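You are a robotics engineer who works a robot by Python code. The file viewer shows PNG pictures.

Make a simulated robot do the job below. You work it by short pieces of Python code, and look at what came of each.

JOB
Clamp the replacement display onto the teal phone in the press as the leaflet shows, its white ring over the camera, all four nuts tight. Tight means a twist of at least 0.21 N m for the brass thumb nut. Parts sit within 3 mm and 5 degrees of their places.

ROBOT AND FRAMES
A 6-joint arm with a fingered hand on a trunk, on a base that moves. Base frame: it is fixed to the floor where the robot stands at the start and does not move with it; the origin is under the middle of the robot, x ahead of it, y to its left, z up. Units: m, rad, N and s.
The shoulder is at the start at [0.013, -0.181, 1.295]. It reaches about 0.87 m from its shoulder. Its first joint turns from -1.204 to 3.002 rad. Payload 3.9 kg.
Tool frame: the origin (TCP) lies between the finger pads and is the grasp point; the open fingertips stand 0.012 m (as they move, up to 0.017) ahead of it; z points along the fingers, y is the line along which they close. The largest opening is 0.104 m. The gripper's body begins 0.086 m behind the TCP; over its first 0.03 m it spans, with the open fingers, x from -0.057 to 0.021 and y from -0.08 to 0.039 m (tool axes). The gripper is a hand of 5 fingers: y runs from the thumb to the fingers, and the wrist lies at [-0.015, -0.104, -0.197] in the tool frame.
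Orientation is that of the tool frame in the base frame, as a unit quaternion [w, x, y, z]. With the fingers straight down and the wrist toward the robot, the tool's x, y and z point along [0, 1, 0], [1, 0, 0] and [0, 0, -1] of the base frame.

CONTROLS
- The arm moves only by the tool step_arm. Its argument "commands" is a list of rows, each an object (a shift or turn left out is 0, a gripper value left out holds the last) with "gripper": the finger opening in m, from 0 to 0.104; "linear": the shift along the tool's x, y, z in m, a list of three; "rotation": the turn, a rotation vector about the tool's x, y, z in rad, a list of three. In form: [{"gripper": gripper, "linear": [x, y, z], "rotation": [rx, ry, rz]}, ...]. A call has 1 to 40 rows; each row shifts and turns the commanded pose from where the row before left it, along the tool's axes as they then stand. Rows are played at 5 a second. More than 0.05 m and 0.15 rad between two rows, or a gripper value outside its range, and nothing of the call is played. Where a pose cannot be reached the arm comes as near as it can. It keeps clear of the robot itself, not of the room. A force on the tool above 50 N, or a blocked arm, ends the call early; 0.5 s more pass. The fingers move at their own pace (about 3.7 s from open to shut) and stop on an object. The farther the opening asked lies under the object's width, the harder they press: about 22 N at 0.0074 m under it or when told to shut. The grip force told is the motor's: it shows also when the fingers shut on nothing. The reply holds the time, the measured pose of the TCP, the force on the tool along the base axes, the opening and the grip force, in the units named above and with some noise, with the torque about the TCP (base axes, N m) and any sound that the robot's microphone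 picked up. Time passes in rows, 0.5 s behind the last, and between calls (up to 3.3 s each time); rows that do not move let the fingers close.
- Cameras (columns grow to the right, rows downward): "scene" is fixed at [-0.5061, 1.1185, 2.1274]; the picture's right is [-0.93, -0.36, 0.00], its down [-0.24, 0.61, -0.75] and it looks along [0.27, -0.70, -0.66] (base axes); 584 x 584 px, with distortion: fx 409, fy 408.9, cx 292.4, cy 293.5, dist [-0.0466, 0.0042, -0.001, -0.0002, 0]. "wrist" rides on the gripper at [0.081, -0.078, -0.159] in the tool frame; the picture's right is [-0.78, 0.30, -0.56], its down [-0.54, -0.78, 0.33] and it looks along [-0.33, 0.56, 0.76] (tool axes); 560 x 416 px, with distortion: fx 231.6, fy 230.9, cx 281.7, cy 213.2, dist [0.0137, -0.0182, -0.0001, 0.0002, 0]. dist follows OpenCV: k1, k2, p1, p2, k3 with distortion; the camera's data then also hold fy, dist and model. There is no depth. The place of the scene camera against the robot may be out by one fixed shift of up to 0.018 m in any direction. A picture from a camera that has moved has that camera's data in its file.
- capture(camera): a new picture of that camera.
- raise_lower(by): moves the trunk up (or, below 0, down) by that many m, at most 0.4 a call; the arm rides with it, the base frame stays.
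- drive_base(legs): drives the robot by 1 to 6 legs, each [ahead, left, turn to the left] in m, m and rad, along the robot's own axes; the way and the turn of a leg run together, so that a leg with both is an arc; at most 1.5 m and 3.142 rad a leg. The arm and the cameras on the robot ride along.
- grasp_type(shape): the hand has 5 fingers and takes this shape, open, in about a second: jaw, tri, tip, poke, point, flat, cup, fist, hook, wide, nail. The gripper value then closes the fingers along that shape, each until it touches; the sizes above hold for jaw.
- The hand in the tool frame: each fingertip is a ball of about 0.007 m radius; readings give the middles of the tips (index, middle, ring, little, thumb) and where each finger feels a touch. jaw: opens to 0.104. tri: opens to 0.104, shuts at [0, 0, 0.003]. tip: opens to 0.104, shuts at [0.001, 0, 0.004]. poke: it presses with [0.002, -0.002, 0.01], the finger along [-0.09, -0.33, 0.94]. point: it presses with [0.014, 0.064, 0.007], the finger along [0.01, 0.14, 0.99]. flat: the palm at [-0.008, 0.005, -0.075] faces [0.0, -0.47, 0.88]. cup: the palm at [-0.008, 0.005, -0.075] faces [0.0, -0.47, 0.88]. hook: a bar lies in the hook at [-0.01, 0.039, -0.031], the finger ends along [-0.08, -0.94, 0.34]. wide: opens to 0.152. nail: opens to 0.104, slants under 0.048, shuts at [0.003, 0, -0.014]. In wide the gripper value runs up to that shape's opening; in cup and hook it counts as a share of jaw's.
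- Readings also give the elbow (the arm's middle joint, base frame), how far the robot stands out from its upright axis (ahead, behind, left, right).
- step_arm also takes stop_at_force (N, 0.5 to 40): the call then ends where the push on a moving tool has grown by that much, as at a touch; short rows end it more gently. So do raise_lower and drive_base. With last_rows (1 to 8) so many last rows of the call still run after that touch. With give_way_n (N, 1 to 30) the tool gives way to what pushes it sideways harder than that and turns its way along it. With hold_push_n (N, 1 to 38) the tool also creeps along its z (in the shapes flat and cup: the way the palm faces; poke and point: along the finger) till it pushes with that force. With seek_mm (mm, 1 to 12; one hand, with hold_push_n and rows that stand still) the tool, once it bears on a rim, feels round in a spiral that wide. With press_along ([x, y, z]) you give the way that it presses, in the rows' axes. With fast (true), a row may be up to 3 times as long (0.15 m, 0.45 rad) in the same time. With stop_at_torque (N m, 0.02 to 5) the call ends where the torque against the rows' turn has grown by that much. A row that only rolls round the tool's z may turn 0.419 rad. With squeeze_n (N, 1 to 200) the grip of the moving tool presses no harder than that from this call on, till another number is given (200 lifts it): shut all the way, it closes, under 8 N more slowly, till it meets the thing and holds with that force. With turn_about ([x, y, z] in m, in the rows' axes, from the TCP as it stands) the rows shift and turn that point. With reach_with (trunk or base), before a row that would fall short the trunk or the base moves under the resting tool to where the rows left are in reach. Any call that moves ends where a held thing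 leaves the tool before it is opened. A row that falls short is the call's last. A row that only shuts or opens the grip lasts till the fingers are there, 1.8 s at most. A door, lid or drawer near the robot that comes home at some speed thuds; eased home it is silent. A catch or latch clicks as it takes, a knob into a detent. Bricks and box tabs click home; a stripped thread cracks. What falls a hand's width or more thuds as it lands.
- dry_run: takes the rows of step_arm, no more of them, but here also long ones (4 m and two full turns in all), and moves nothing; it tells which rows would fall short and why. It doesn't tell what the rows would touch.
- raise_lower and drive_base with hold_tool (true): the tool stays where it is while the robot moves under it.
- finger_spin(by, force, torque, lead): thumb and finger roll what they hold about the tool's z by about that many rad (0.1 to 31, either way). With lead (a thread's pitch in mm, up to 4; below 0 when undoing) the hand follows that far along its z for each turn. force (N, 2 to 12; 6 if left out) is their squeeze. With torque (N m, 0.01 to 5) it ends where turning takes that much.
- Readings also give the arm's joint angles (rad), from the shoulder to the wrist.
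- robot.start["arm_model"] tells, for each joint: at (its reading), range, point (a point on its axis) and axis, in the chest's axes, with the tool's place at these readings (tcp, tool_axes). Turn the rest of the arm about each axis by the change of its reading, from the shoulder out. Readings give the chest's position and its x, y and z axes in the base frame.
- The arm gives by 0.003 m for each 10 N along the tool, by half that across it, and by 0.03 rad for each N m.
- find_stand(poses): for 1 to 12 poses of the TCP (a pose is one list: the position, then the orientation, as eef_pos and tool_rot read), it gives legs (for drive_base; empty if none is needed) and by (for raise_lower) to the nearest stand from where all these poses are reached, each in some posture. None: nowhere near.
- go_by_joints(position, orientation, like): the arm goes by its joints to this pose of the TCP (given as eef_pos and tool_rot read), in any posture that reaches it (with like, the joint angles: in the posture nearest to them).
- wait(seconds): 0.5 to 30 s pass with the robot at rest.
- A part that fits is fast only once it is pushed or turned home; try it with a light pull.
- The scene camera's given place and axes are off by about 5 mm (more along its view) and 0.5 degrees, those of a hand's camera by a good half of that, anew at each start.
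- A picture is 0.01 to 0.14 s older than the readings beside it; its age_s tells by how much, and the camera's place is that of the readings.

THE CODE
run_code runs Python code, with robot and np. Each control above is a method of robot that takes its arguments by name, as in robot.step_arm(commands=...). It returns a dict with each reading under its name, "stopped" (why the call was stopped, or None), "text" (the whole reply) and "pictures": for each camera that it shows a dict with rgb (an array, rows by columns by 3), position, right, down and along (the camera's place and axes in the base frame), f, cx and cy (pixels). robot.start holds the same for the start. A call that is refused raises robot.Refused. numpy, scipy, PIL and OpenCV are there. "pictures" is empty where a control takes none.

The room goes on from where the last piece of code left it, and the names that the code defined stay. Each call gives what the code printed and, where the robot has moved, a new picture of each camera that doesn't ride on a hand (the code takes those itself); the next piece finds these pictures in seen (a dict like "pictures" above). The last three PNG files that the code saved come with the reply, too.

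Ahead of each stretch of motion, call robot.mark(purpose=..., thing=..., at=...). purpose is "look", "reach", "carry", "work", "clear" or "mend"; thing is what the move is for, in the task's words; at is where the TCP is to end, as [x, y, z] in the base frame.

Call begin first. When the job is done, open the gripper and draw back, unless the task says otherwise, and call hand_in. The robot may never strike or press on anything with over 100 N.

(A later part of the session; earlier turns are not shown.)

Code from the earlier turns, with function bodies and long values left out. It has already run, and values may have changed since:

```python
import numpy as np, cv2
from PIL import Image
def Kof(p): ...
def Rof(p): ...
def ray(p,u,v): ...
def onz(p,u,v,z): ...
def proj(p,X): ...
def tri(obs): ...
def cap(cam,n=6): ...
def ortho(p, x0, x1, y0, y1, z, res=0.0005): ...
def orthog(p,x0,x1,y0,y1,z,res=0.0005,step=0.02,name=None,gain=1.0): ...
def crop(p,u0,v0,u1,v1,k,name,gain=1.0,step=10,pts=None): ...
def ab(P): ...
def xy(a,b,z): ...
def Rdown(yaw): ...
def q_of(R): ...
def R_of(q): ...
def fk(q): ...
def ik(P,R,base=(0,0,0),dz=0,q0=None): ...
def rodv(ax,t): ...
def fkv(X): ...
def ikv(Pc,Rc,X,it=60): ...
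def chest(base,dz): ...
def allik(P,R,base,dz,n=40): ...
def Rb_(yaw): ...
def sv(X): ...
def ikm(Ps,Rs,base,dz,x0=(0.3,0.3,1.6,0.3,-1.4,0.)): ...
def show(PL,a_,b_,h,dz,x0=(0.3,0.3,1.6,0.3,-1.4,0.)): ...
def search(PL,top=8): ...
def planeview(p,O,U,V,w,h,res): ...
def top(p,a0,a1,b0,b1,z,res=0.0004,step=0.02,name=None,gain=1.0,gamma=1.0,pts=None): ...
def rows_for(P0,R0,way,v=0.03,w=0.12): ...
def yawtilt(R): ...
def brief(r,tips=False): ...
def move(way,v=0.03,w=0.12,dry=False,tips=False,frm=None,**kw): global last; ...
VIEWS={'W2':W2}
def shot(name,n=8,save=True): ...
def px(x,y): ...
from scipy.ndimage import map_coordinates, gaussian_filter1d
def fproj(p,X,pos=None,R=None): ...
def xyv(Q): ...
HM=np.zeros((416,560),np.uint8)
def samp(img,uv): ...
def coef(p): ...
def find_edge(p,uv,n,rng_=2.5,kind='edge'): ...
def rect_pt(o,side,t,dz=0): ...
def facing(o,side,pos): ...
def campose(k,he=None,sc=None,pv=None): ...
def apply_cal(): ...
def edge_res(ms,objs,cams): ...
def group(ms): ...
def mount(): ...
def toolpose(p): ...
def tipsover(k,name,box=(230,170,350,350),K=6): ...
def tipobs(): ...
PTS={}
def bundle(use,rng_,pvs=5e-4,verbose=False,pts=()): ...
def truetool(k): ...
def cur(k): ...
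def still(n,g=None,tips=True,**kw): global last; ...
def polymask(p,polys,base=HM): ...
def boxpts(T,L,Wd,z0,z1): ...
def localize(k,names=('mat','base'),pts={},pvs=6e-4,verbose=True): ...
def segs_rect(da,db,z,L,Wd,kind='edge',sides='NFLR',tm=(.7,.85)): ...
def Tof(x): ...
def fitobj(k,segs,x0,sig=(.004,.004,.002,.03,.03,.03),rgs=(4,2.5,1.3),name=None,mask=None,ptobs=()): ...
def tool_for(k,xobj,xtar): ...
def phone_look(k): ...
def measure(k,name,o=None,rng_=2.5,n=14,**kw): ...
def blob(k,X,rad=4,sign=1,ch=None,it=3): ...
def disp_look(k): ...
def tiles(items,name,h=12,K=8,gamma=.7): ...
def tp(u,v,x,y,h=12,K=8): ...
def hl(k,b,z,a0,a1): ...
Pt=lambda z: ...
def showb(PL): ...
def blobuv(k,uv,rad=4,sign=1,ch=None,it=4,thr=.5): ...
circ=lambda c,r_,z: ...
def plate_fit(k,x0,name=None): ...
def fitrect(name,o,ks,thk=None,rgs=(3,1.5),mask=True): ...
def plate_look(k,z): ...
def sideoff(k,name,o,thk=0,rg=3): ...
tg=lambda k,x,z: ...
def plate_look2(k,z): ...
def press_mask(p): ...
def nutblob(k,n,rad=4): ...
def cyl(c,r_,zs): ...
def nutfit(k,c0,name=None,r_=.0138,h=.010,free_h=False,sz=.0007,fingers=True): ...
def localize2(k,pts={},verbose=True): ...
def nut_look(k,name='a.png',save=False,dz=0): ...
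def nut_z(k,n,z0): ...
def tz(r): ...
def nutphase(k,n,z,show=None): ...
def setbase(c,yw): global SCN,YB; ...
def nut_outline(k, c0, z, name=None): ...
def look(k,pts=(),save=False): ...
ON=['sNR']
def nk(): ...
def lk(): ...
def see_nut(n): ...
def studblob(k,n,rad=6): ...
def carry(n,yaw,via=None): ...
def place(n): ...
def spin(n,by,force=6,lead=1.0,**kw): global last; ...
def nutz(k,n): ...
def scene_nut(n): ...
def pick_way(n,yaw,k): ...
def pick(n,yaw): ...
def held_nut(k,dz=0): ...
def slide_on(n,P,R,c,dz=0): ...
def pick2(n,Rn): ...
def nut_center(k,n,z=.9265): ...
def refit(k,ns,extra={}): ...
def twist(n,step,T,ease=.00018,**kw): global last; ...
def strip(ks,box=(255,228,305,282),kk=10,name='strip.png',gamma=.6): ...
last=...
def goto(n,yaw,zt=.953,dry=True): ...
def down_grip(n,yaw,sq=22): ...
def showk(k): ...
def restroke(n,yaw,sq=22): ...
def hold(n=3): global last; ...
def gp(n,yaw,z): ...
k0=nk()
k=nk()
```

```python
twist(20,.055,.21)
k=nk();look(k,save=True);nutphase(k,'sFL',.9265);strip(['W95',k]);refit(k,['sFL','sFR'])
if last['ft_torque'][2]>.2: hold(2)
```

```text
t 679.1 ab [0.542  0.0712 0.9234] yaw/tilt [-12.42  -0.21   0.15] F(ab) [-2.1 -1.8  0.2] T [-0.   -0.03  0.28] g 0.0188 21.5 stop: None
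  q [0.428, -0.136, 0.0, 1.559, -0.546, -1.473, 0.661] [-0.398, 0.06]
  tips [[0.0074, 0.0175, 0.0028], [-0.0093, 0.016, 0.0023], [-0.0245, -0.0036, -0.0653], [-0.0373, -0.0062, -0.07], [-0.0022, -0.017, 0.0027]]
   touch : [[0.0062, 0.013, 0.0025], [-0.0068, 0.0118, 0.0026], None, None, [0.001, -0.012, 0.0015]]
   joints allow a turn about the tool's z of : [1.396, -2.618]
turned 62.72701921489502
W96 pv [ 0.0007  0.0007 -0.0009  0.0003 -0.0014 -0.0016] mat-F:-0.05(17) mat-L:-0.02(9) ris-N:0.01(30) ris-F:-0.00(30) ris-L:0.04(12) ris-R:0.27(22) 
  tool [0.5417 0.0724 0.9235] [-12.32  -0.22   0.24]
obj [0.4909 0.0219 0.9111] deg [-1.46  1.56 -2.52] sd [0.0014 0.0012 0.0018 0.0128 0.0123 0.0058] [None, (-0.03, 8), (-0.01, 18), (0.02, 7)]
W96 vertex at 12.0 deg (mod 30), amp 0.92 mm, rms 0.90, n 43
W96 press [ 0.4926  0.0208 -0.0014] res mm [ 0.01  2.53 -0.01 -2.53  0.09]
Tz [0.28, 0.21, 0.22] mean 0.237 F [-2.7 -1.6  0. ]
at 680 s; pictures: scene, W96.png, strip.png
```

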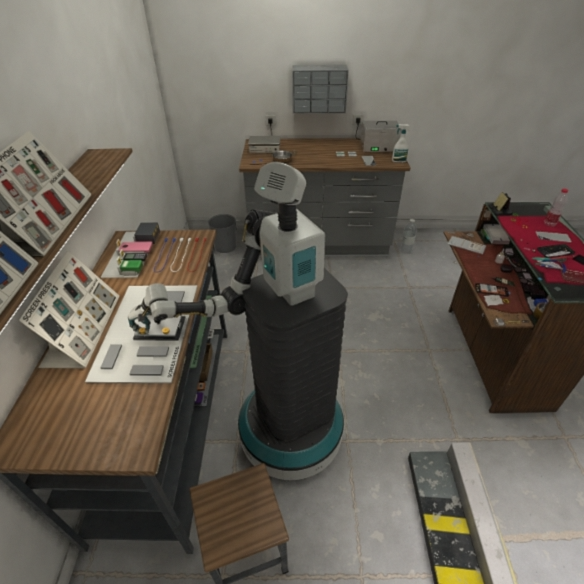

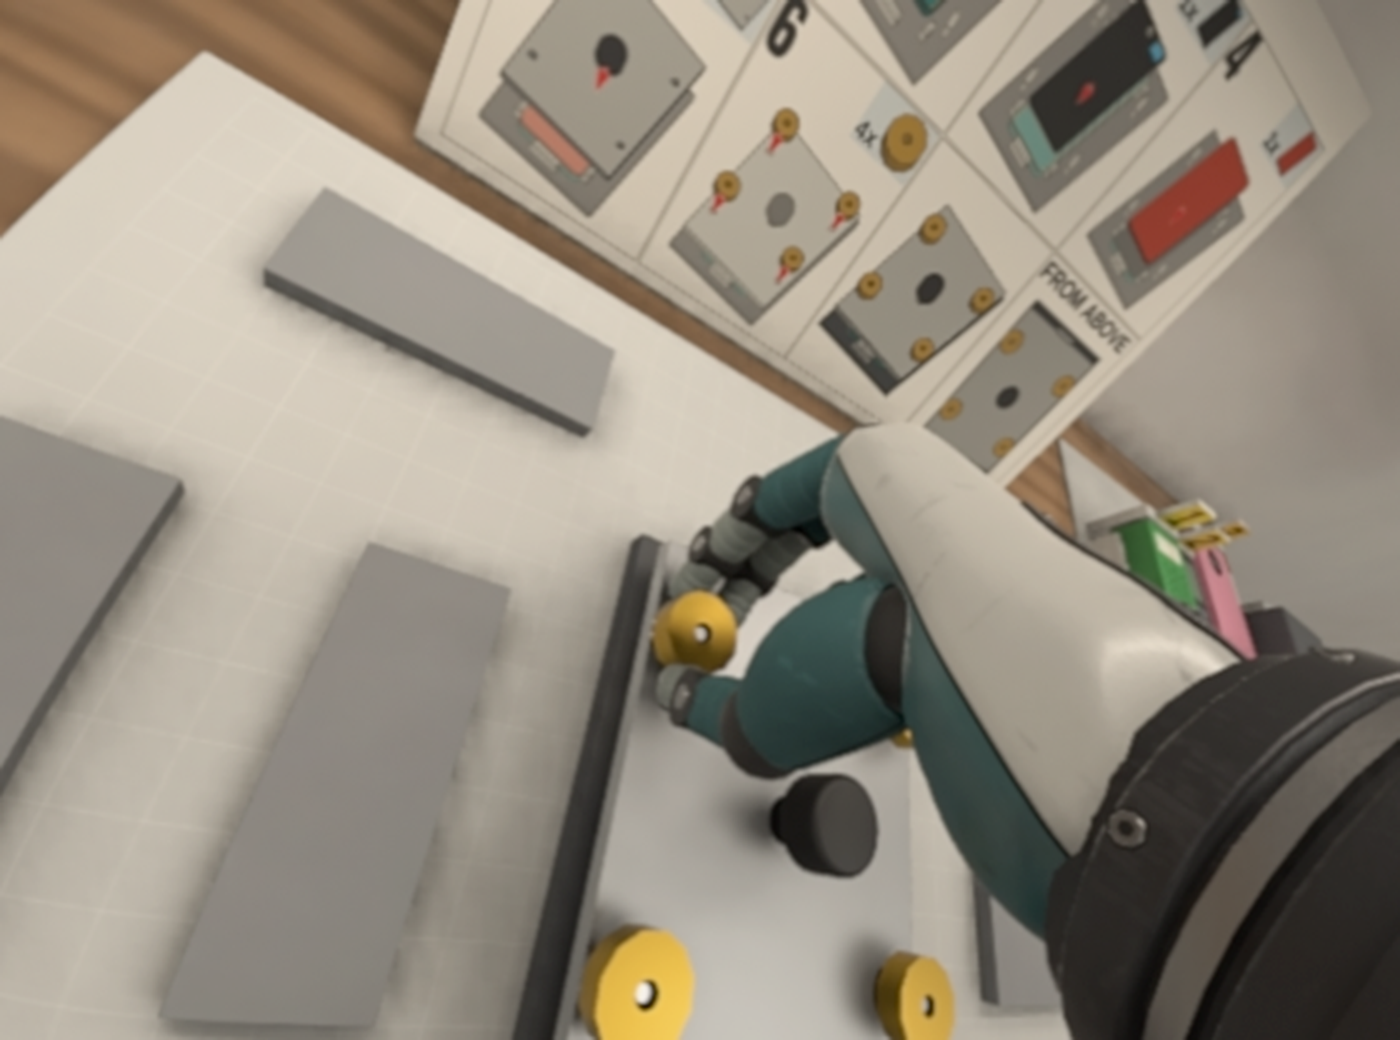

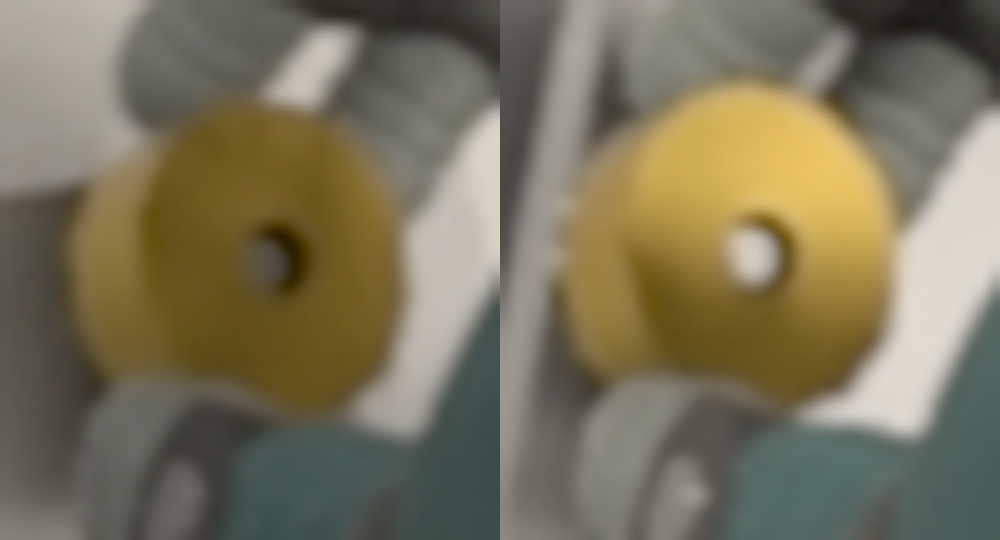

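```python
twist(9,.045,.09)
k=nk();look(k);strip(['W96',k]);refit('W96',['sFL','sNL','sNR']);refit(k,['sFL'])
hold(2)
```

```text
t 682.3 ab [0.5419 0.0717 0.9234] yaw/tilt [-35.56  -0.07   0.22] F(ab) [-2.  -2.1 -0.2] T [-0.04 -0.01  0.19] g 0.0187 21.7 stop: None
  q [0.51, -0.182, 0.0, 1.386, -0.752, -1.593, 1.061] [-0.398, 0.06]
  tips [[0.0074, 0.0175, 0.0028], [-0.0093, 0.016, 0.0023], [-0.0245, -0.0036, -0.0653], [-0.0373, -0.0062, -0.07], [-0.0022, -0.017, 0.0027]]
   touch : [[0.0057, 0.013, 0.003], [-0.0063, 0.0125, 0.0029], None, None, [-0.0004, -0.0123, 0.0028]]
   joints allow a turn about the tool's z of : [0.873, -2.967]
turned 23.142216599151972
W97 pv [ 0.0008  0.0003  0.0006  0.0001 -0.0029 -0.0009] mat-F:0.07(28) mat-R:-0.10(5) ris-F:-0.06(30) ris-R:0.09(20) 
  tool [0.5415 0.0727 0.9239] [-35.46  -0.15   0.22]
obj [0.4929 0.0238 0.9146] deg [-1.78 -1.61 -0.97] sd [0.0002 0.0003 0.0007 0.0035 0.0099 0.0046] [(0.01, 13), (-0.07, 6), (-0.0, 16), (0.1, 1)]
W96 press [ 0.4929  0.0196 -0.0227] res mm [ 1.45  0.33 -1.13 -0.22 -0.32 -0.1   0.03]
W97 press [ 0.4934  0.0193 -0.033 ] res mm [0. 0. 0.]
Tz [0.19, 0.19, 0.22] mean 0.200 F [-0.7 -1.6  0.3]
at 683 s; pictures: scene, strip.png
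```

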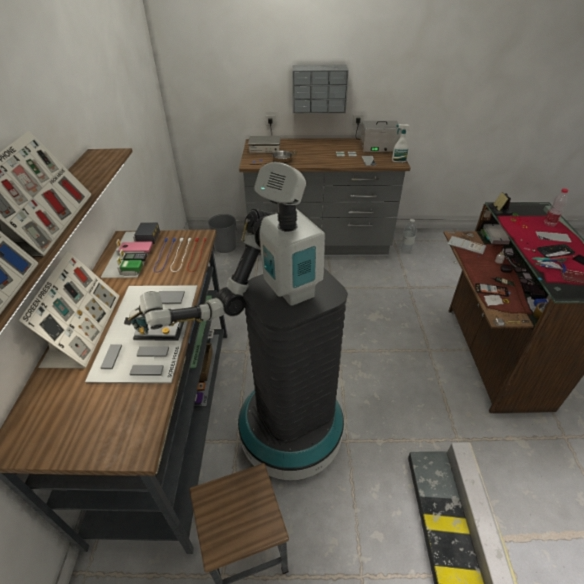

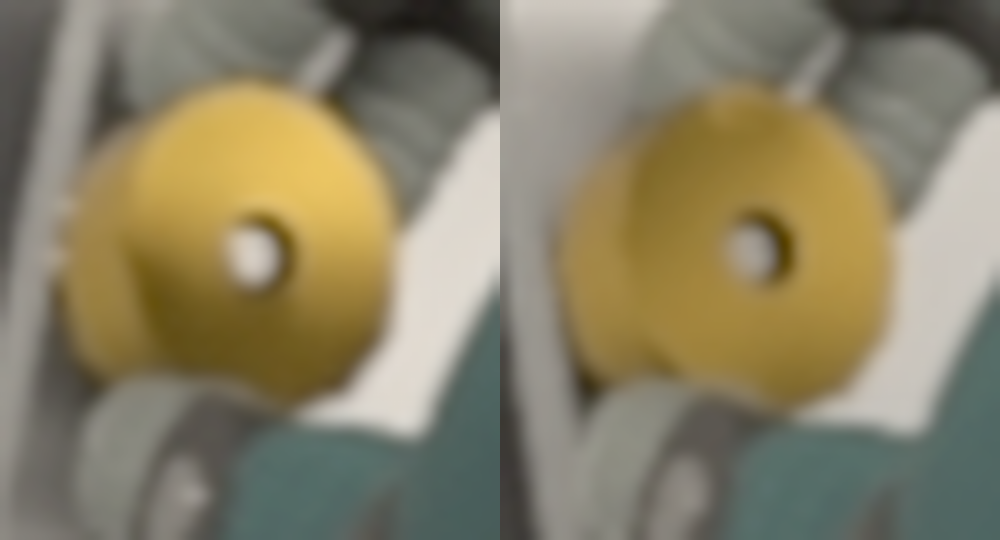

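```python
k=nk();p=shot(k,n=16);apply_cal();press_mask(p);localize(k,('mat','ris'),pts={});p['mask']=HM
print(last['text'])
def radial(k,n,z=.9268,ch=(1,0,-1)):
    p=VIEWS[k];c=nut_center(k,n,z);ths=np.radians(np.arange(0,360,1.));rr=np.arange(.011,.0168,.00004);out=[]
    for t in ths:
        pr=samp(coef(p),fproj(p,xyv(np.c_[c[0]+rr*np.cos(t),c[1]+rr*np.sin(t),rr*0+z])))[:,2];g=gaussian_filter1d(pr,8,order=1);i=g.argmax();out.append((rr[i]*1000,g[i]))
    return np.array(out)
im=np.full((900,1440,3),255,np.uint8)
for j,k_ in enumerate(['W94','W95','W96','W97',k]):
    o=radial(k_,'sFL');yw=yawtilt(cur(k_)[1])[0]
    for t in range(360):
        if o[t,1]>.5: cv2.circle(im,(int(((t-yw)%360)*4),int(90+j*170-(o[t,0]-14)*70)),2,(0,0,0),-1)
    cv2.putText(im,k_,(5,90+j*170),0,.6,(255,0,0),1)
for t in range(0,360,30): cv2.line(im,(t*4,0),(t*4,899),(0,180,0),1);cv2.putText(im,str(t),(t*4,12),0,.4,(0,0,255),1)
Image.fromarray(im).save('rad.png')
```

```text
W98 pv [ 0.0008  0.0003  0.0006 -0.0004 -0.0028 -0.0001] mat-F:0.05(28) mat-R:-0.10(5) ris-F:-0.06(30) ris-R:0.04(20) 
  tool [0.5414 0.0726 0.9239] [-35.49  -0.17   0.26]
time_s: 683.3
eef_pos: [0.4779, 0.2652, 0.9234]
tool_rot: [-0.002, 0.788, 0.616, 0.0]
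wrist_force: [-0.5, -1.3, -0.1]
mean force: [-0.09, -1.73, 0.34]
ft_torque: [0.02, 0.0, 0.22]
gripper_width: 0.0183
gripper_force: 22.2
shape: tri
fingertips: [[0.0074, 0.0175, 0.0028], [-0.0093, 0.016, 0.0023], [-0.0245, -0.0036, -0.0653], [-0.0373, -0.0062, -0.07], [-0.0022, -0.017, 0.0027]]
touch: [[0.0063, 0.0133, 0.0026], [-0.0074, 0.0119, 0.0027], -, -, [0.0008, -0.0123, 0.0029]]
joint angles: [0.51, -0.182, 0.0, 1.386, -0.75, -1.593, 1.061]
elbow: [0.1597, 0.0761, 1.0233]
trunk travel left (down, up): [-0.398, 0.06]
robot x, y, heading: [-0.0576, 0.005, 0.884]
stands out: [0.58, 0.325, 0.284, 0.305]
chest position: [-0.0714, -0.0188, 1.2944]
chest axes: [[0.634, 0.7732, -0.0115], [-0.7733, 0.6341, 0.0018], [0.0087, 0.0077, 0.9999]]
at 683 s; pictures: W98.png, rad.png
```

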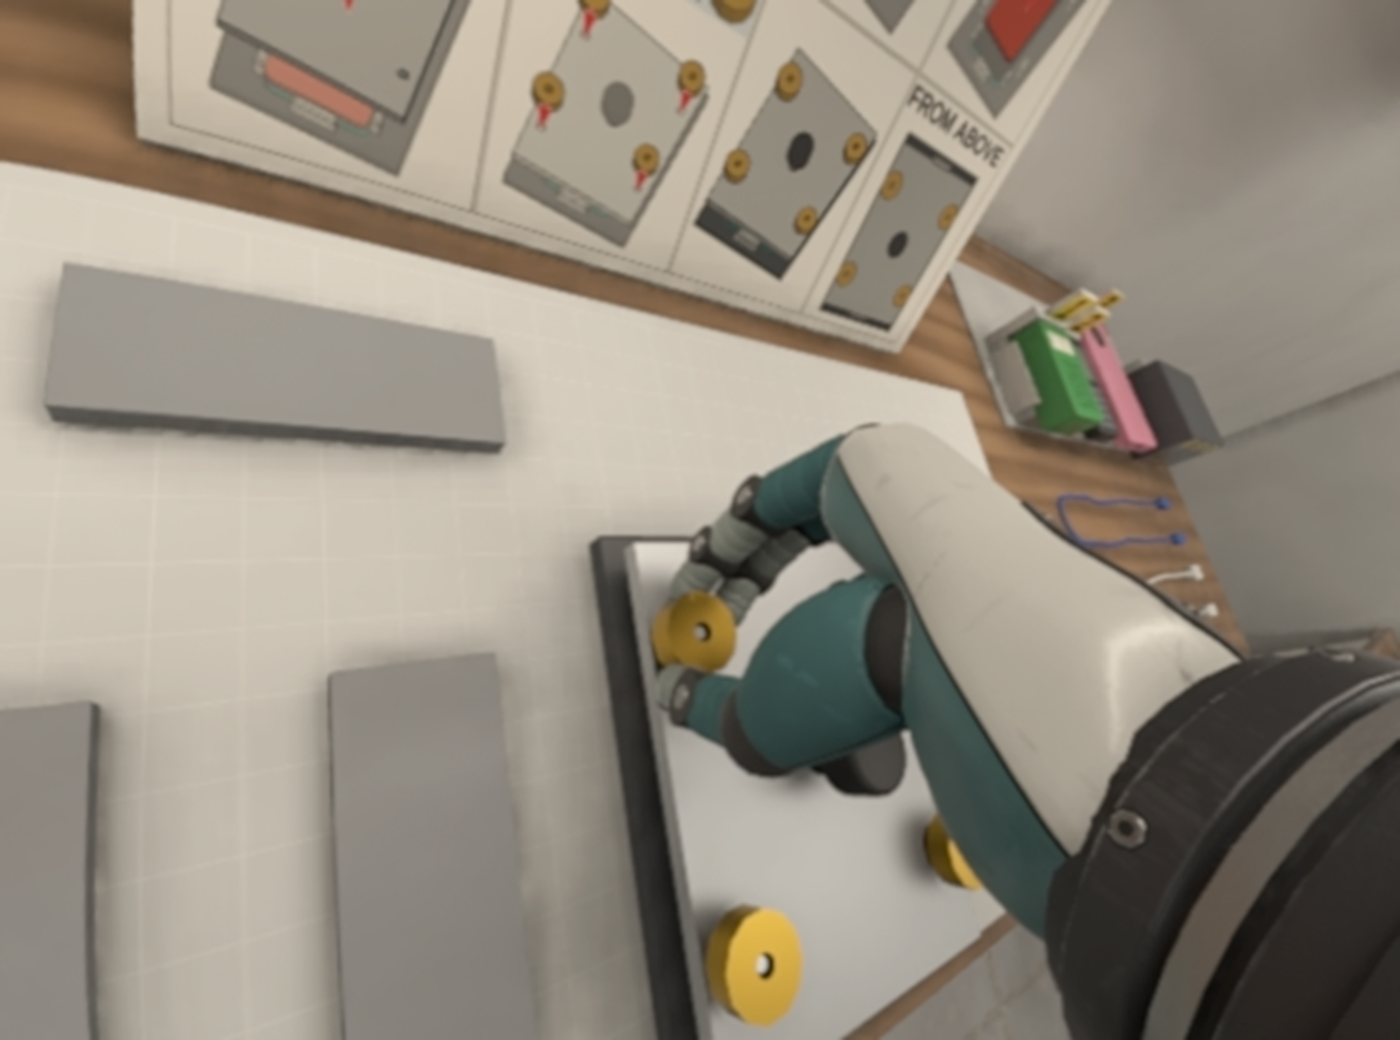

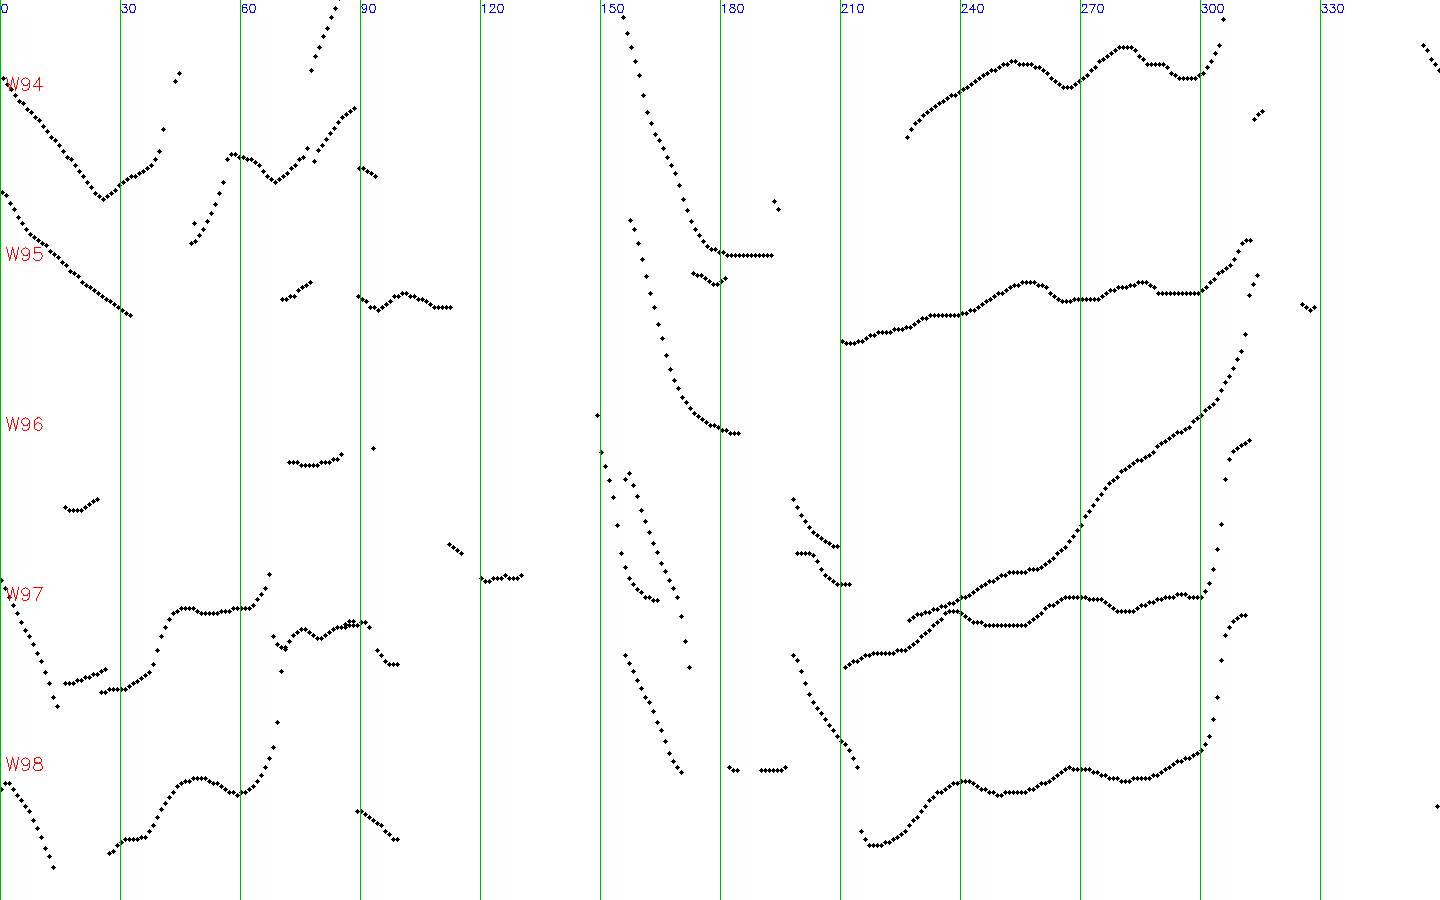

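```python
for k_,uvs in {'W96':{'sNL':(646,994),'sNR':(928,1006),'sFL':(702,634)},'W98':{'sNL':(764,965),'sFL':(702,633)},'W93':{'sNL':(362,581),'sFL':(665,639),'sFR':(645,1018)}}.items():
    for n,(u,v) in uvs.items(): print(k_,n,ab(onz(VIEWS[k_],(u+.5)/2.5-.5,(v+.5)/2.5-.5,.9268)),PTS[n][:2])
```

```text
W96 sNL [0.4474 0.0752 0.9268] [0.4475 0.0751]
W96 sNR [ 0.444  -0.0329  0.9268] [ 0.4439 -0.0329]
W96 sFL [0.5426 0.0726 0.9268] [0.5435 0.0719]
W98 sNL [0.447  0.0749 0.9268] [0.4475 0.0751]
W98 sFL [0.5426 0.072  0.9268] [0.5435 0.0719]
W93 sNL [0.4473 0.0746 0.9268] [0.4475 0.0751]
W93 sFL [0.5429 0.0711 0.9268] [0.5435 0.0719]
W93 sFR [ 0.5402 -0.0363  0.9268] [ 0.5399 -0.0361]
at 683 s; pictures: none, as the robot has not moved
```

```python
def hphase(k,n,z=.9268,lo=228,hi=298,c=None,im=None,y=0):
    p=VIEWS[k];yw=yawtilt(cur(k)[1])[0];c=np.array(PTS[n][:2] if c is None else c,float);rr=np.arange(.011,.0168,.00002)
    hs=np.arange(lo,hi,1.);C=coef(p)
    for it in range(2):
        out=[]
        for h in hs:
            t=np.radians(h+yw);pr=samp(C,fproj(p,xyv(np.c_[c[0]+rr*np.cos(t),c[1]+rr*np.sin(t),rr*0+z])))[:,2]
            g=gaussian_filter1d(pr,12,order=1);i=g.argmax();lo_=pr[max(i-70,0)];hi_=pr[min(i+70,len(pr)-1)];j=max(i-70,0)+np.argmax(pr[max(i-70,0):]>(lo_+hi_)/2);out.append(rr[j]*1000)
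        r_=np.array(out);t=np.radians(hs)
        M=np.c_[np.cos(12*t),np.sin(12*t),np.cos(t+np.radians(yw)),np.sin(t+np.radians(yw))];co=np.linalg.lstsq(M,r_-13.8,rcond=None)[0];c=c+co[2:]/1000
    M=np.c_[M,np.ones(len(t))];co=np.linalg.lstsq(M,r_,rcond=None)[0]
    ph=np.degrees(np.arctan2(co[1],co[0]))/12%30
    print(k,n,'yaw %.1f in-hand phase %.1f world phase %.1f amp %.2f rms %.2f'%(yw,ph,(ph+yw)%30,np.hypot(*co[:2]),(r_-M@co).std()),c.round(4))
    return ph
for k_ in ['W94','W95','W96','W97','W98']: hphase(k_,'sFL')
for k_ in ['W81','W82','W83','W84','W85']: hphase(k_,'sFR')
for k_ in ['W87','W88','W89','W90','W91','W92']: hphase(k_,'sNR')
```

```text
W94 sFL yaw 70.2 in-hand phase 8.9 world phase 19.1 amp 0.20 rms 0.07 [0.5435 0.072 ]
W95 sFL yaw 50.3 in-hand phase 13.6 world phase 3.9 amp 0.12 rms 0.06 [0.5436 0.0723]
W96 sFL yaw -12.3 in-hand phase 27.1 world phase 14.8 amp 0.16 rms 0.05 [0.5438 0.0724]
W97 sFL yaw -35.5 in-hand phase 26.9 world phase 21.4 amp 0.15 rms 0.04 [0.5434 0.0716]
W98 sFL yaw -35.5 in-hand phase 27.7 world phase 22.2 amp 0.14 rms 0.04 [0.5435 0.0716]
W81 sFR yaw 44.9 in-hand phase 18.9 world phase 3.8 amp 0.38 rms 0.27 [ 0.5399 -0.0356]
W82 sFR yaw 44.9 in-hand phase 16.3 world phase 1.2 amp 0.15 rms 0.14 [ 0.5399 -0.0354]
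W83 sFR yaw 18.0 in-hand phase 28.1 world phase 16.1 amp 0.21 rms 0.13 [ 0.54   -0.0354]
W84 sFR yaw -4.8 in-hand phase 3.1 world phase 28.3 amp 0.21 rms 0.08 [ 0.5405 -0.0359]
W85 sFR yaw -21.1 in-hand phase 8.8 world phase 17.8 amp 0.21 rms 0.10 [ 0.5399 -0.0364]
W87 sNR yaw 68.2 in-hand phase 26.9 world phase 5.0 amp 0.14 rms 0.09 [ 0.4443 -0.0322]
W88 sNR yaw 31.7 in-hand phase 28.8 world phase 0.5 amp 0.25 rms 0.06 [ 0.4442 -0.0327]
W89 sNR yaw -12.1 in-hand phase 28.4 world phase 16.3 amp 0.19 rms 0.06 [ 0.4444 -0.0331]
W90 sNR yaw 32.2 in-hand phase 4.8 world phase 7.0 amp 0.17 rms 0.12 [ 0.4436 -0.0326]
W91 sNR yaw -1.7 in-hand phase 9.7 world phase 8.0 amp 0.15 rms 0.08 [ 0.4444 -0.033 ]
W92 sNR yaw -5.5 in-hand phase 14.3 world phase 8.8 amp 0.09 rms 0.08 [ 0.4444 -0.0327]
at 683 s; pictures: none, as the robot has not moved
```

```python
twist(8,.04,.10)
k=nk();look(k);hphase(k,'sFL');hold(2)
```

```text
t 684.9 ab [0.541  0.0715 0.9224] yaw/tilt [-43.01  -0.13   0.56] F(ab) [-2.1  0.6  0.4] T [ 0.01 -0.02  0.34] g 0.0183 21.7 stop: stopped in row 5: the torque grew by the amount asked; the commanded pose is now the measured one
  q [0.541, -0.183, 0.0, 1.328, -0.78, -1.648, 1.19] [-0.398, 0.06]
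  tips [[0.008, 0.0159, 0.003], [-0.0097, 0.016, 0.0024], [-0.0245, -0.0036, -0.0653], [-0.0373, -0.0062, -0.07], [-0.0022, -0.017, 0.0027]]
   touch : [[0.0065, 0.0125, 0.0034], [-0.0081, 0.0113, 0.0025], None, None, [0.0005, -0.013, 0.0033]]
   joints allow a turn about the tool's z of : [0.873, -3.142]
   stopped in row 5 : the torque grew by the amount asked; the commanded pose is now the measured one
turned 7.538189130300395
W99 pv [-0.0001 -0.0001  0.0004 -0.0007 -0.0025  0.0003] mat-F:0.00(27) mat-R:-0.04(9) ris-F:-0.02(30) ris-R:-0.01(27) 
  tool [0.5412 0.0717 0.9239] [-42.91  -0.09   0.57]
obj [0.4933 0.0234 0.9116] deg [ 0.51  0.47 -2.13] sd [0.0001 0.0002 0.0008 0.0091 0.0108 0.006 ] [(0.01, 17), (-0.02, 8), (0.01, 17), None]
W99 sFL yaw -42.9 in-hand phase 0.8 world phase 17.9 amp 0.14 rms 0.06 [0.5435 0.0714]
Tz [0.34, 0.27, 0.35] mean 0.320 F [-2.8  0.1  0. ]
at 686 s; pictures: scene
```

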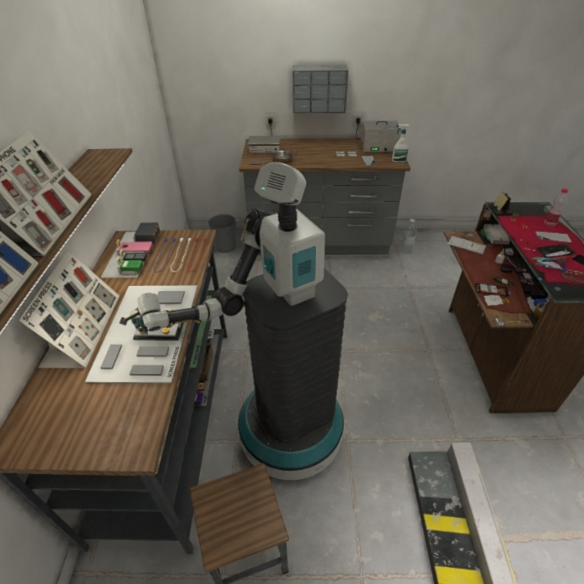

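```python
twist(6,.03,.06)
k=nk();look(k);hphase(k,'sFL');hold(2)
```

```text
t 687.1 ab [0.5405 0.0715 0.9239] yaw/tilt [-46.15  -0.31   0.41] F(ab) [-3.8 -1.2  0.3] T [0.02 0.   0.33] g 0.0186 22.1 stop: stopped in row 4: the torque grew by the amount asked; the commanded pose is now the measured one
  q [0.557, -0.185, 0.0, 1.3, -0.791, -1.677, 1.243] [-0.398, 0.06]
  tips [[0.0077, 0.017, 0.004], [-0.0101, 0.0144, 0.0019], [-0.0245, -0.0036, -0.0653], [-0.0373, -0.0062, -0.07], [0.0, -0.0167, 0.0025]]
   touch : [[0.007, 0.0143, 0.0037], [-0.0056, 0.0115, 0.0023], None, None, [0.0009, -0.0133, 0.003]]
   joints allow a turn about the tool's z of : [0.698, -3.142]
   stopped in row 4 : the torque grew by the amount asked; the commanded pose is now the measured one
turned 3.0511203957909245
W100 pv [ 0.0004 -0.0004  0.0007 -0.0002 -0.0019 -0.    ] mat-F:0.04(26) mat-R:-0.09(11) ris-F:-0.01(30) ris-R:0.11(22) 
  tool [0.54   0.0712 0.9239] [-46.16  -0.32   0.54]
obj [0.4932 0.0238 0.9124] deg [ 0.06 -0.14 -1.87] sd [0.0001 0.0002 0.0007 0.0075 0.0094 0.005 ] [(0.0, 16), (-0.0, 8), (-0.01, 17), None]
W100 sFL yaw -46.2 in-hand phase 19.0 world phase 2.8 amp 0.28 rms 0.71 [0.5438 0.0706]
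Tz [0.33, 0.26, 0.15] mean 0.247 F [-7.2 -3.4  0.5]
at 688 s; pictures: scene
```

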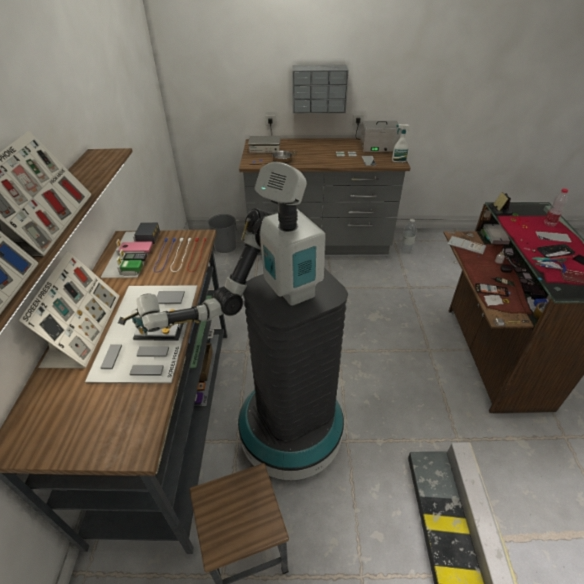

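```python
print(last['text'])
k=nk();look(k,save=True);hphase(k,'sFL',hi=288);hphase('W100','sFL',hi=288);hphase('W99','sFL',hi=288);strip(['W99','W100',k])
```

```text
time_s: 688.1
eef_pos: [0.4766, 0.2616, 0.923]
tool_rot: [-0.002, 0.843, 0.538, -0.003]
wrist_force: [-4.7, -5.8, -0.5]
mean force: [-5.51, -5.78, 0.49]
ft_torque: [-0.04, -0.03, 0.15]
gripper_width: 0.0176
gripper_force: 22.3
shape: tri
fingertips: [[0.0094, 0.0176, 0.0046], [-0.0098, 0.0131, 0.0026], [-0.0245, -0.0036, -0.0653], [-0.0373, -0.0062, -0.07], [0.0024, -0.016, 0.0028]]
touch: [[0.0075, 0.0139, 0.0043], [-0.0057, 0.0102, 0.0017], -, -, [0.0048, -0.0116, 0.0021]]
joint angles: [0.555, -0.185, 0.0, 1.302, -0.794, -1.681, 1.244]
elbow: [0.1668, 0.0853, 1.0353]
trunk travel left (down, up): [-0.398, 0.06]
robot x, y, heading: [-0.0576, 0.005, 0.884]
stands out: [0.571, 0.325, 0.284, 0.305]
chest position: [-0.0739, -0.0197, 1.2945]
chest axes: [[0.634, 0.7732, -0.0104], [-0.7733, 0.6341, 0.0015], [0.0077, 0.0071, 0.9999]]
W101 pv [-0.0013 -0.0009  0.0002  0.0002 -0.0026  0.0003] mat-F:0.05(26) mat-R:-0.04(11) ris-F:0.00(30) ris-R:-0.01(27) 
  tool [0.5382 0.0699 0.9241] [-46.46  -0.35   0.42]
obj [0.4933 0.0237 0.9125] deg [-0.06 -0.24 -1.8 ] sd [0.0001 0.0002 0.0006 0.007  0.0087 0.0045] [(-0.0, 16), (-0.01, 9), (-0.01, 17), None]
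W101 sFL yaw -46.5 in-hand phase 9.6 world phase 23.2 amp 0.34 rms 0.67 [0.5437 0.0704]
W100 sFL yaw -46.2 in-hand phase 26.9 world phase 10.8 amp 0.14 rms 0.19 [0.5437 0.0709]
W99 sFL yaw -42.9 in-hand phase 1.9 world phase 19.0 amp 0.12 rms 0.04 [0.5434 0.0714]
at 688 s; pictures: W101.png, strip.png
```

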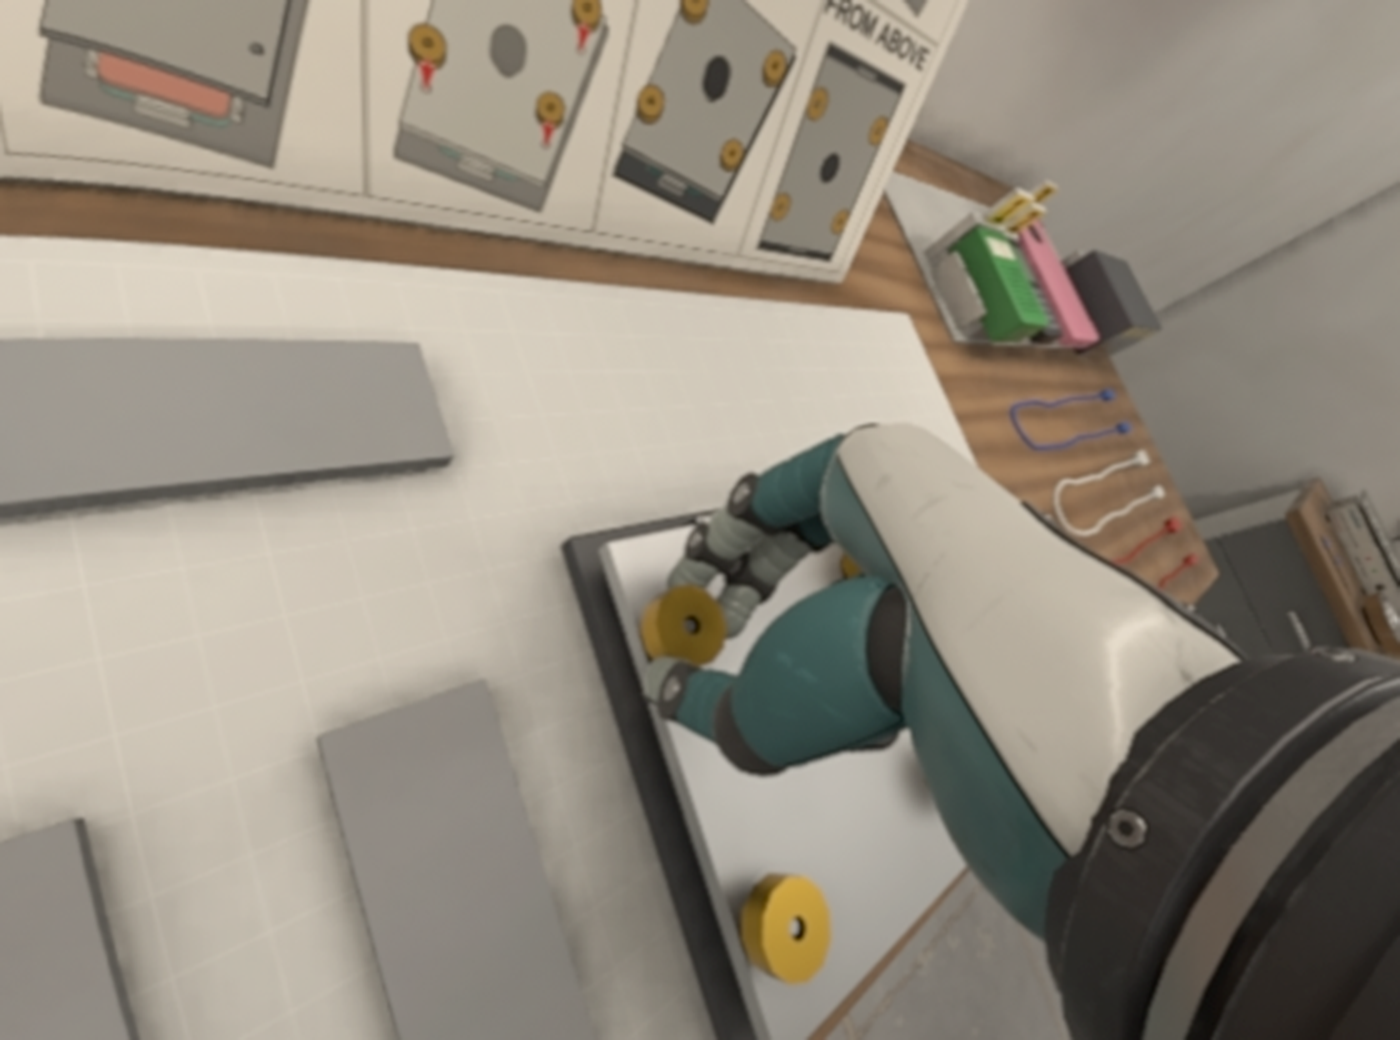

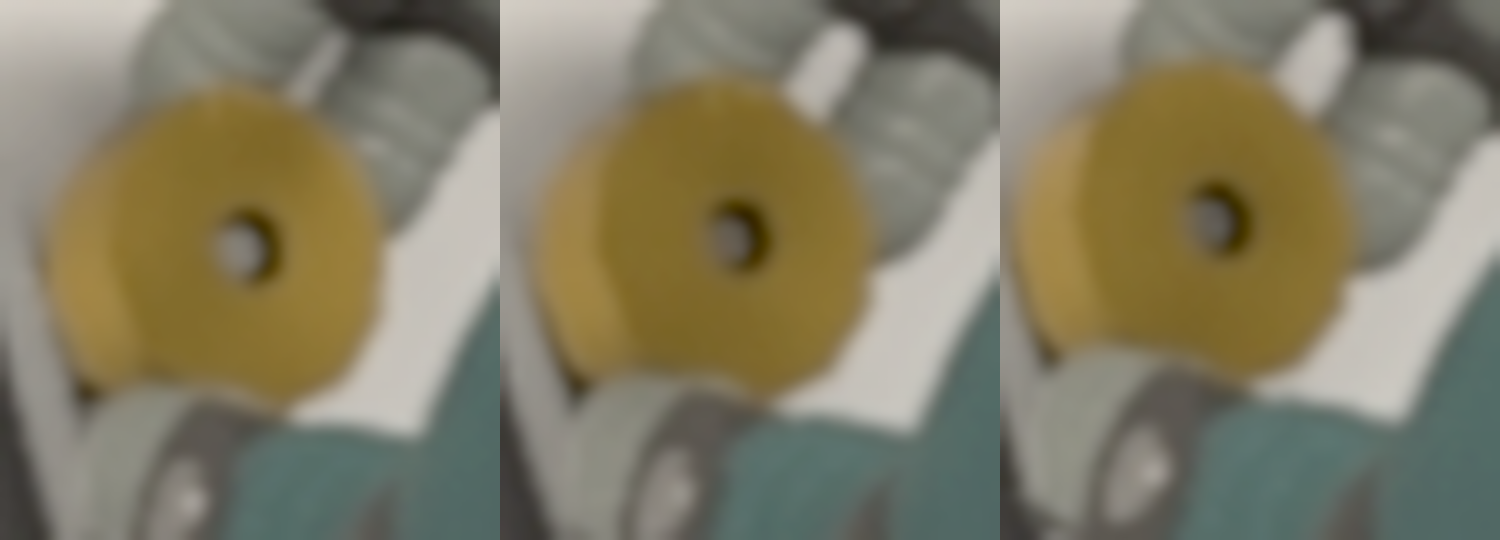

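```python
goto('sNL',100,zt=.955)
```

```text
27 every row is in reach
t 690.1 ab [0.5393 0.069  0.9234] yaw/tilt [-46.57  -0.29   0.29] F(ab) [-0.1 -0.1  2.5] T [-0.05 -0.05  0.  ] g 0.0462 0.0 stop: None
  q [0.557, -0.185, 0.0, 1.302, -0.794, -1.681, 1.246] [-0.398, 0.06]
   mean force : [-0.94, -1.13, 1.24]
   touch : [[0.013, 0.0318, 0.0117], None, None, None, None]
   joints allow a turn about the tool's z of : [0.698, -3.142]
t 695.1 ab [0.4505 0.0754 0.9407] yaw/tilt [99.93  0.11 -0.01] F(ab) [ 0.8  0.4 -0.2] T [-0.03  0.02  0.02] g 0.0446 0.1 stop: None
  q [0.387, 0.257, 0.0, 1.854, 0.904, -1.859, -0.864] [-0.398, 0.06]
   joints allow a turn about the tool's z of : [1.222, -0.175]
W102 pv [ 0.0002  0.0011  0.0002 -0.002   0.0005  0.0005] mat-N:0.05(20) mat-F:0.02(3) mat-L:0.01(8) ris-L:0.00(6) 
  tool [0.4511 0.0758 0.9414] [99.83  0.2  -0.14]
obj [0.4928 0.0199 0.9107] deg [-0.42 -0.71 -1.78] sd [0.0001 0.0001 0.0002 0.0063 0.0016 0.002 ] [(-0.02, 24), (0.01, 13), (-0.01, 4), (-0.01, 3)]
sNL [0.4475 0.0748] nut in tool [ 0.0037 -0.0003  0.0199]
at 695 s; pictures: scene, W102.png
```

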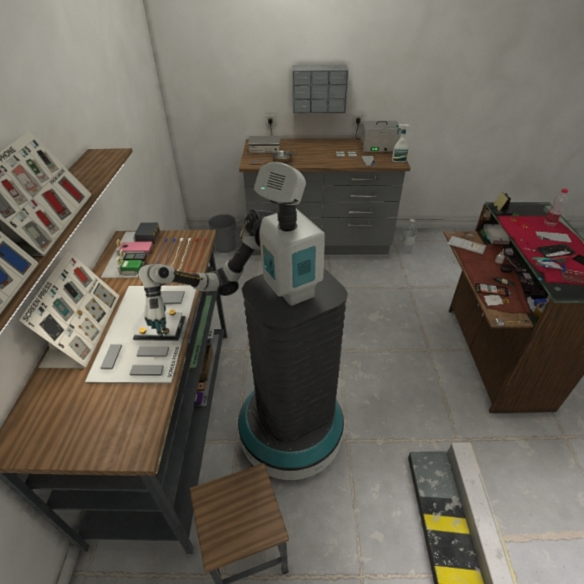

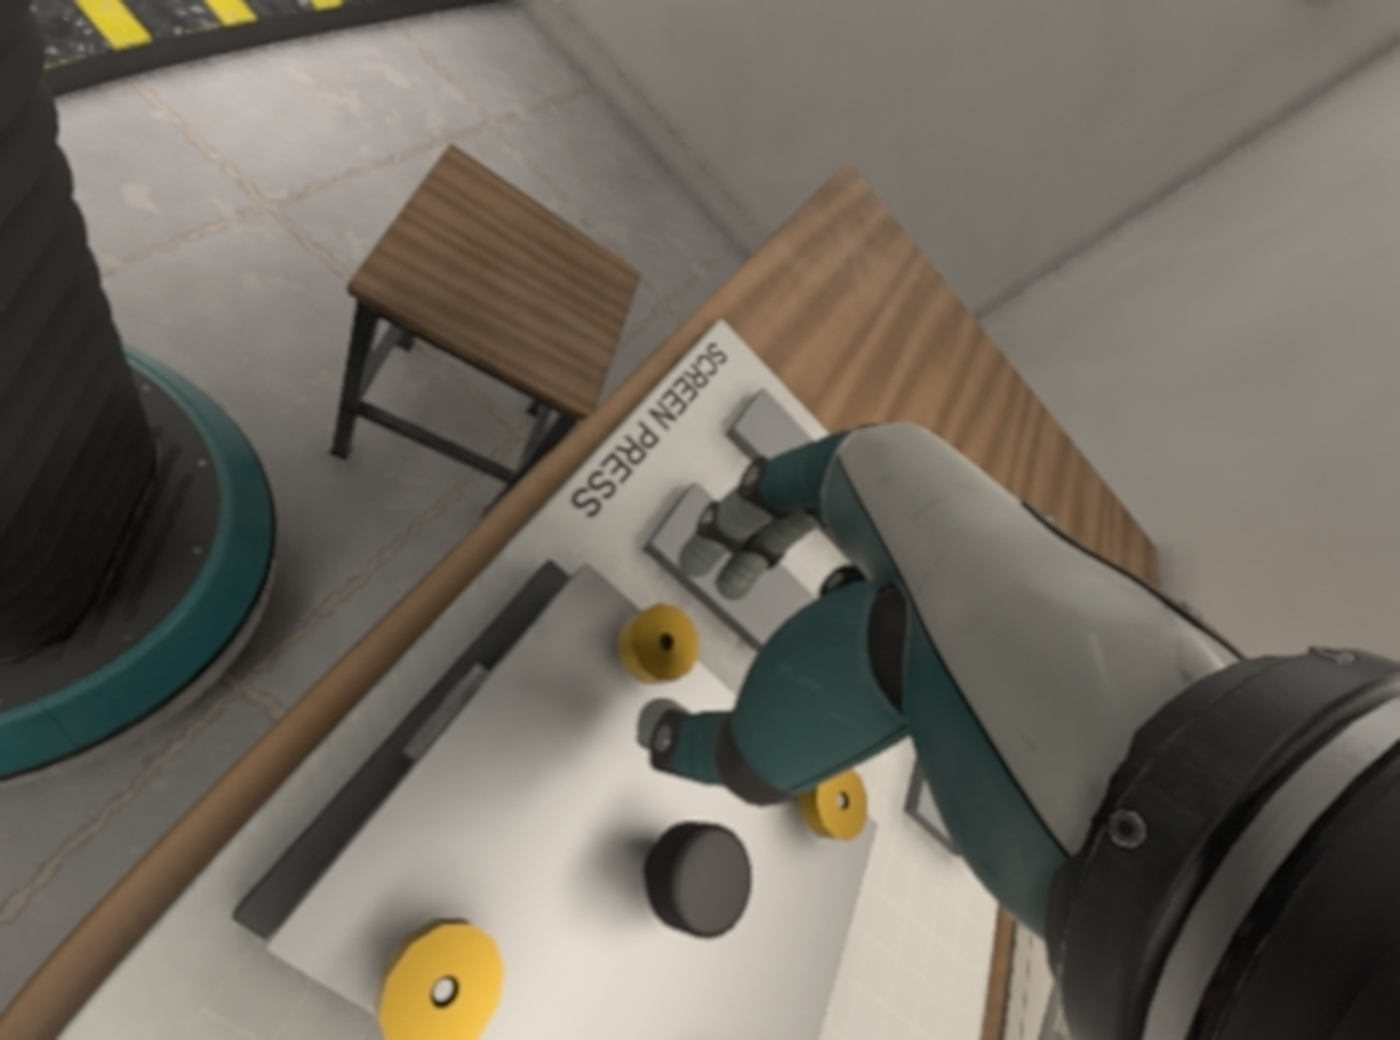

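```python
def down_grip(n,yaw,sq=22):
    P,R=cur(lk());G=gp(n,yaw,.9257)
    move([(*G,.040,.005)],frm=(P,R))
    robot.mark(purpose='work',thing='brass thumb nut',at=G[0].tolist())
    still(2,.006,squeeze_n=sq)
down_grip('sNL',100)
k0=nk();look(k0);hphase(k0,'sNL')
twist(9,.05,.31)
k=nk();look(k);hphase(k,'sNL');strip([k0,k])
```

```text
t 696.4 ab [0.448  0.0746 0.927 ] yaw/tilt [99.93  0.    0.  ] F(ab) [ 0.5 -0.3  0.7] T [-0.02 -0.    0.01] g 0.0384 0.0 stop: None
  q [0.36, 0.255, 0.0, 1.84, 0.894, -1.831, -0.892] [-0.398, 0.06]
   joints allow a turn about the tool's z of : [1.222, -0.349]
t 698.0 ab [0.4472 0.0738 0.9249] yaw/tilt [99.93  0.    0.  ] F(ab) [-1.8 -1.3  0.6] T [ 0.03 -0.   -0.02] g 0.0174 22.3 stop: None
  q [0.358, 0.255, 0.0, 1.84, 0.894, -1.827, -0.892] [-0.398, 0.06]
  tips [[0.0083, 0.0167, 0.0042], [-0.0082, 0.017, 0.0038], [-0.0244, -0.0074, -0.0632], [-0.036, -0.0071, -0.0681], [0.0011, -0.0172, 0.0031]]
   mean force : [-0.51, -0.27, 0.09]
   touch : [[0.0054, 0.0124, 0.004], [-0.0073, 0.012, 0.0041], None, None, [-0.0014, -0.0132, 0.0031]]
   joints allow a turn about the tool's z of : [1.222, -0.349]
W103 pv [ 0.0008  0.0004 -0.0009 -0.0013  0.0012 -0.0018] mat-N:-0.03(20) mat-F:0.13(3) mat-L:-0.00(9) ris-L:0.01(2) 
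  tool [0.4474 0.0742 0.9248] [99.88  0.19  0.01]
obj [0.4928 0.0204 0.9099] deg [-0.   -0.76 -1.67] sd [0.0001 0.0001 0.0003 0.0069 0.0016 0.0023] [(-0.03, 24), (0.0, 11), (-0.03, 3), (-0.0, 3)]
W103 sNL yaw 99.9 in-hand phase 6.0 world phase 15.8 amp 0.14 rms 0.05 [0.4469 0.0759]
t 700.3 ab [0.4459 0.0733 0.9248] yaw/tilt [74.34 -0.07  0.15] F(ab) [-1.4  3.   0.4] T [0.06 0.03 0.06] g 0.0169 21.7 stop: None
  q [0.241, 0.197, 0.0, 1.988, 0.635, -1.674, -0.539] [-0.398, 0.06]
  tips [[0.0083, 0.0167, 0.0042], [-0.0082, 0.017, 0.0038], [-0.0257, -0.0054, -0.0646], [-0.037, -0.0056, -0.07], [-0.001, -0.0167, 0.0038]]
   touch : [[0.0064, 0.0121, 0.0041], [-0.0069, 0.0135, 0.004], None, None, [-0.002, -0.0122, 0.0027]]
   joints allow a turn about the tool's z of : [0.873, -0.698]
turned 25.589673471630093
W104 pv [ 0.0002  0.0015  0.0006 -0.0014 -0.0007 -0.0012] mat-N:0.07(18) mat-L:0.01(23) ris-L:0.01(10) 
  tool [0.4461 0.0733 0.9257] [74.36 -0.13 -0.01]
obj [0.4929 0.0186 0.9113] deg [-0.71 -0.06 -2.15] sd [0.0012 0.0013 0.0022 0.0112 0.0147 0.0047] [(-0.01, 22), (0.0, 8), (0.0, 3), None]
W104 sNL yaw 74.4 in-hand phase 10.0 world phase 24.4 amp 0.13 rms 0.08 [0.4477 0.0756]
at 700 s; pictures: scene, strip.png
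```

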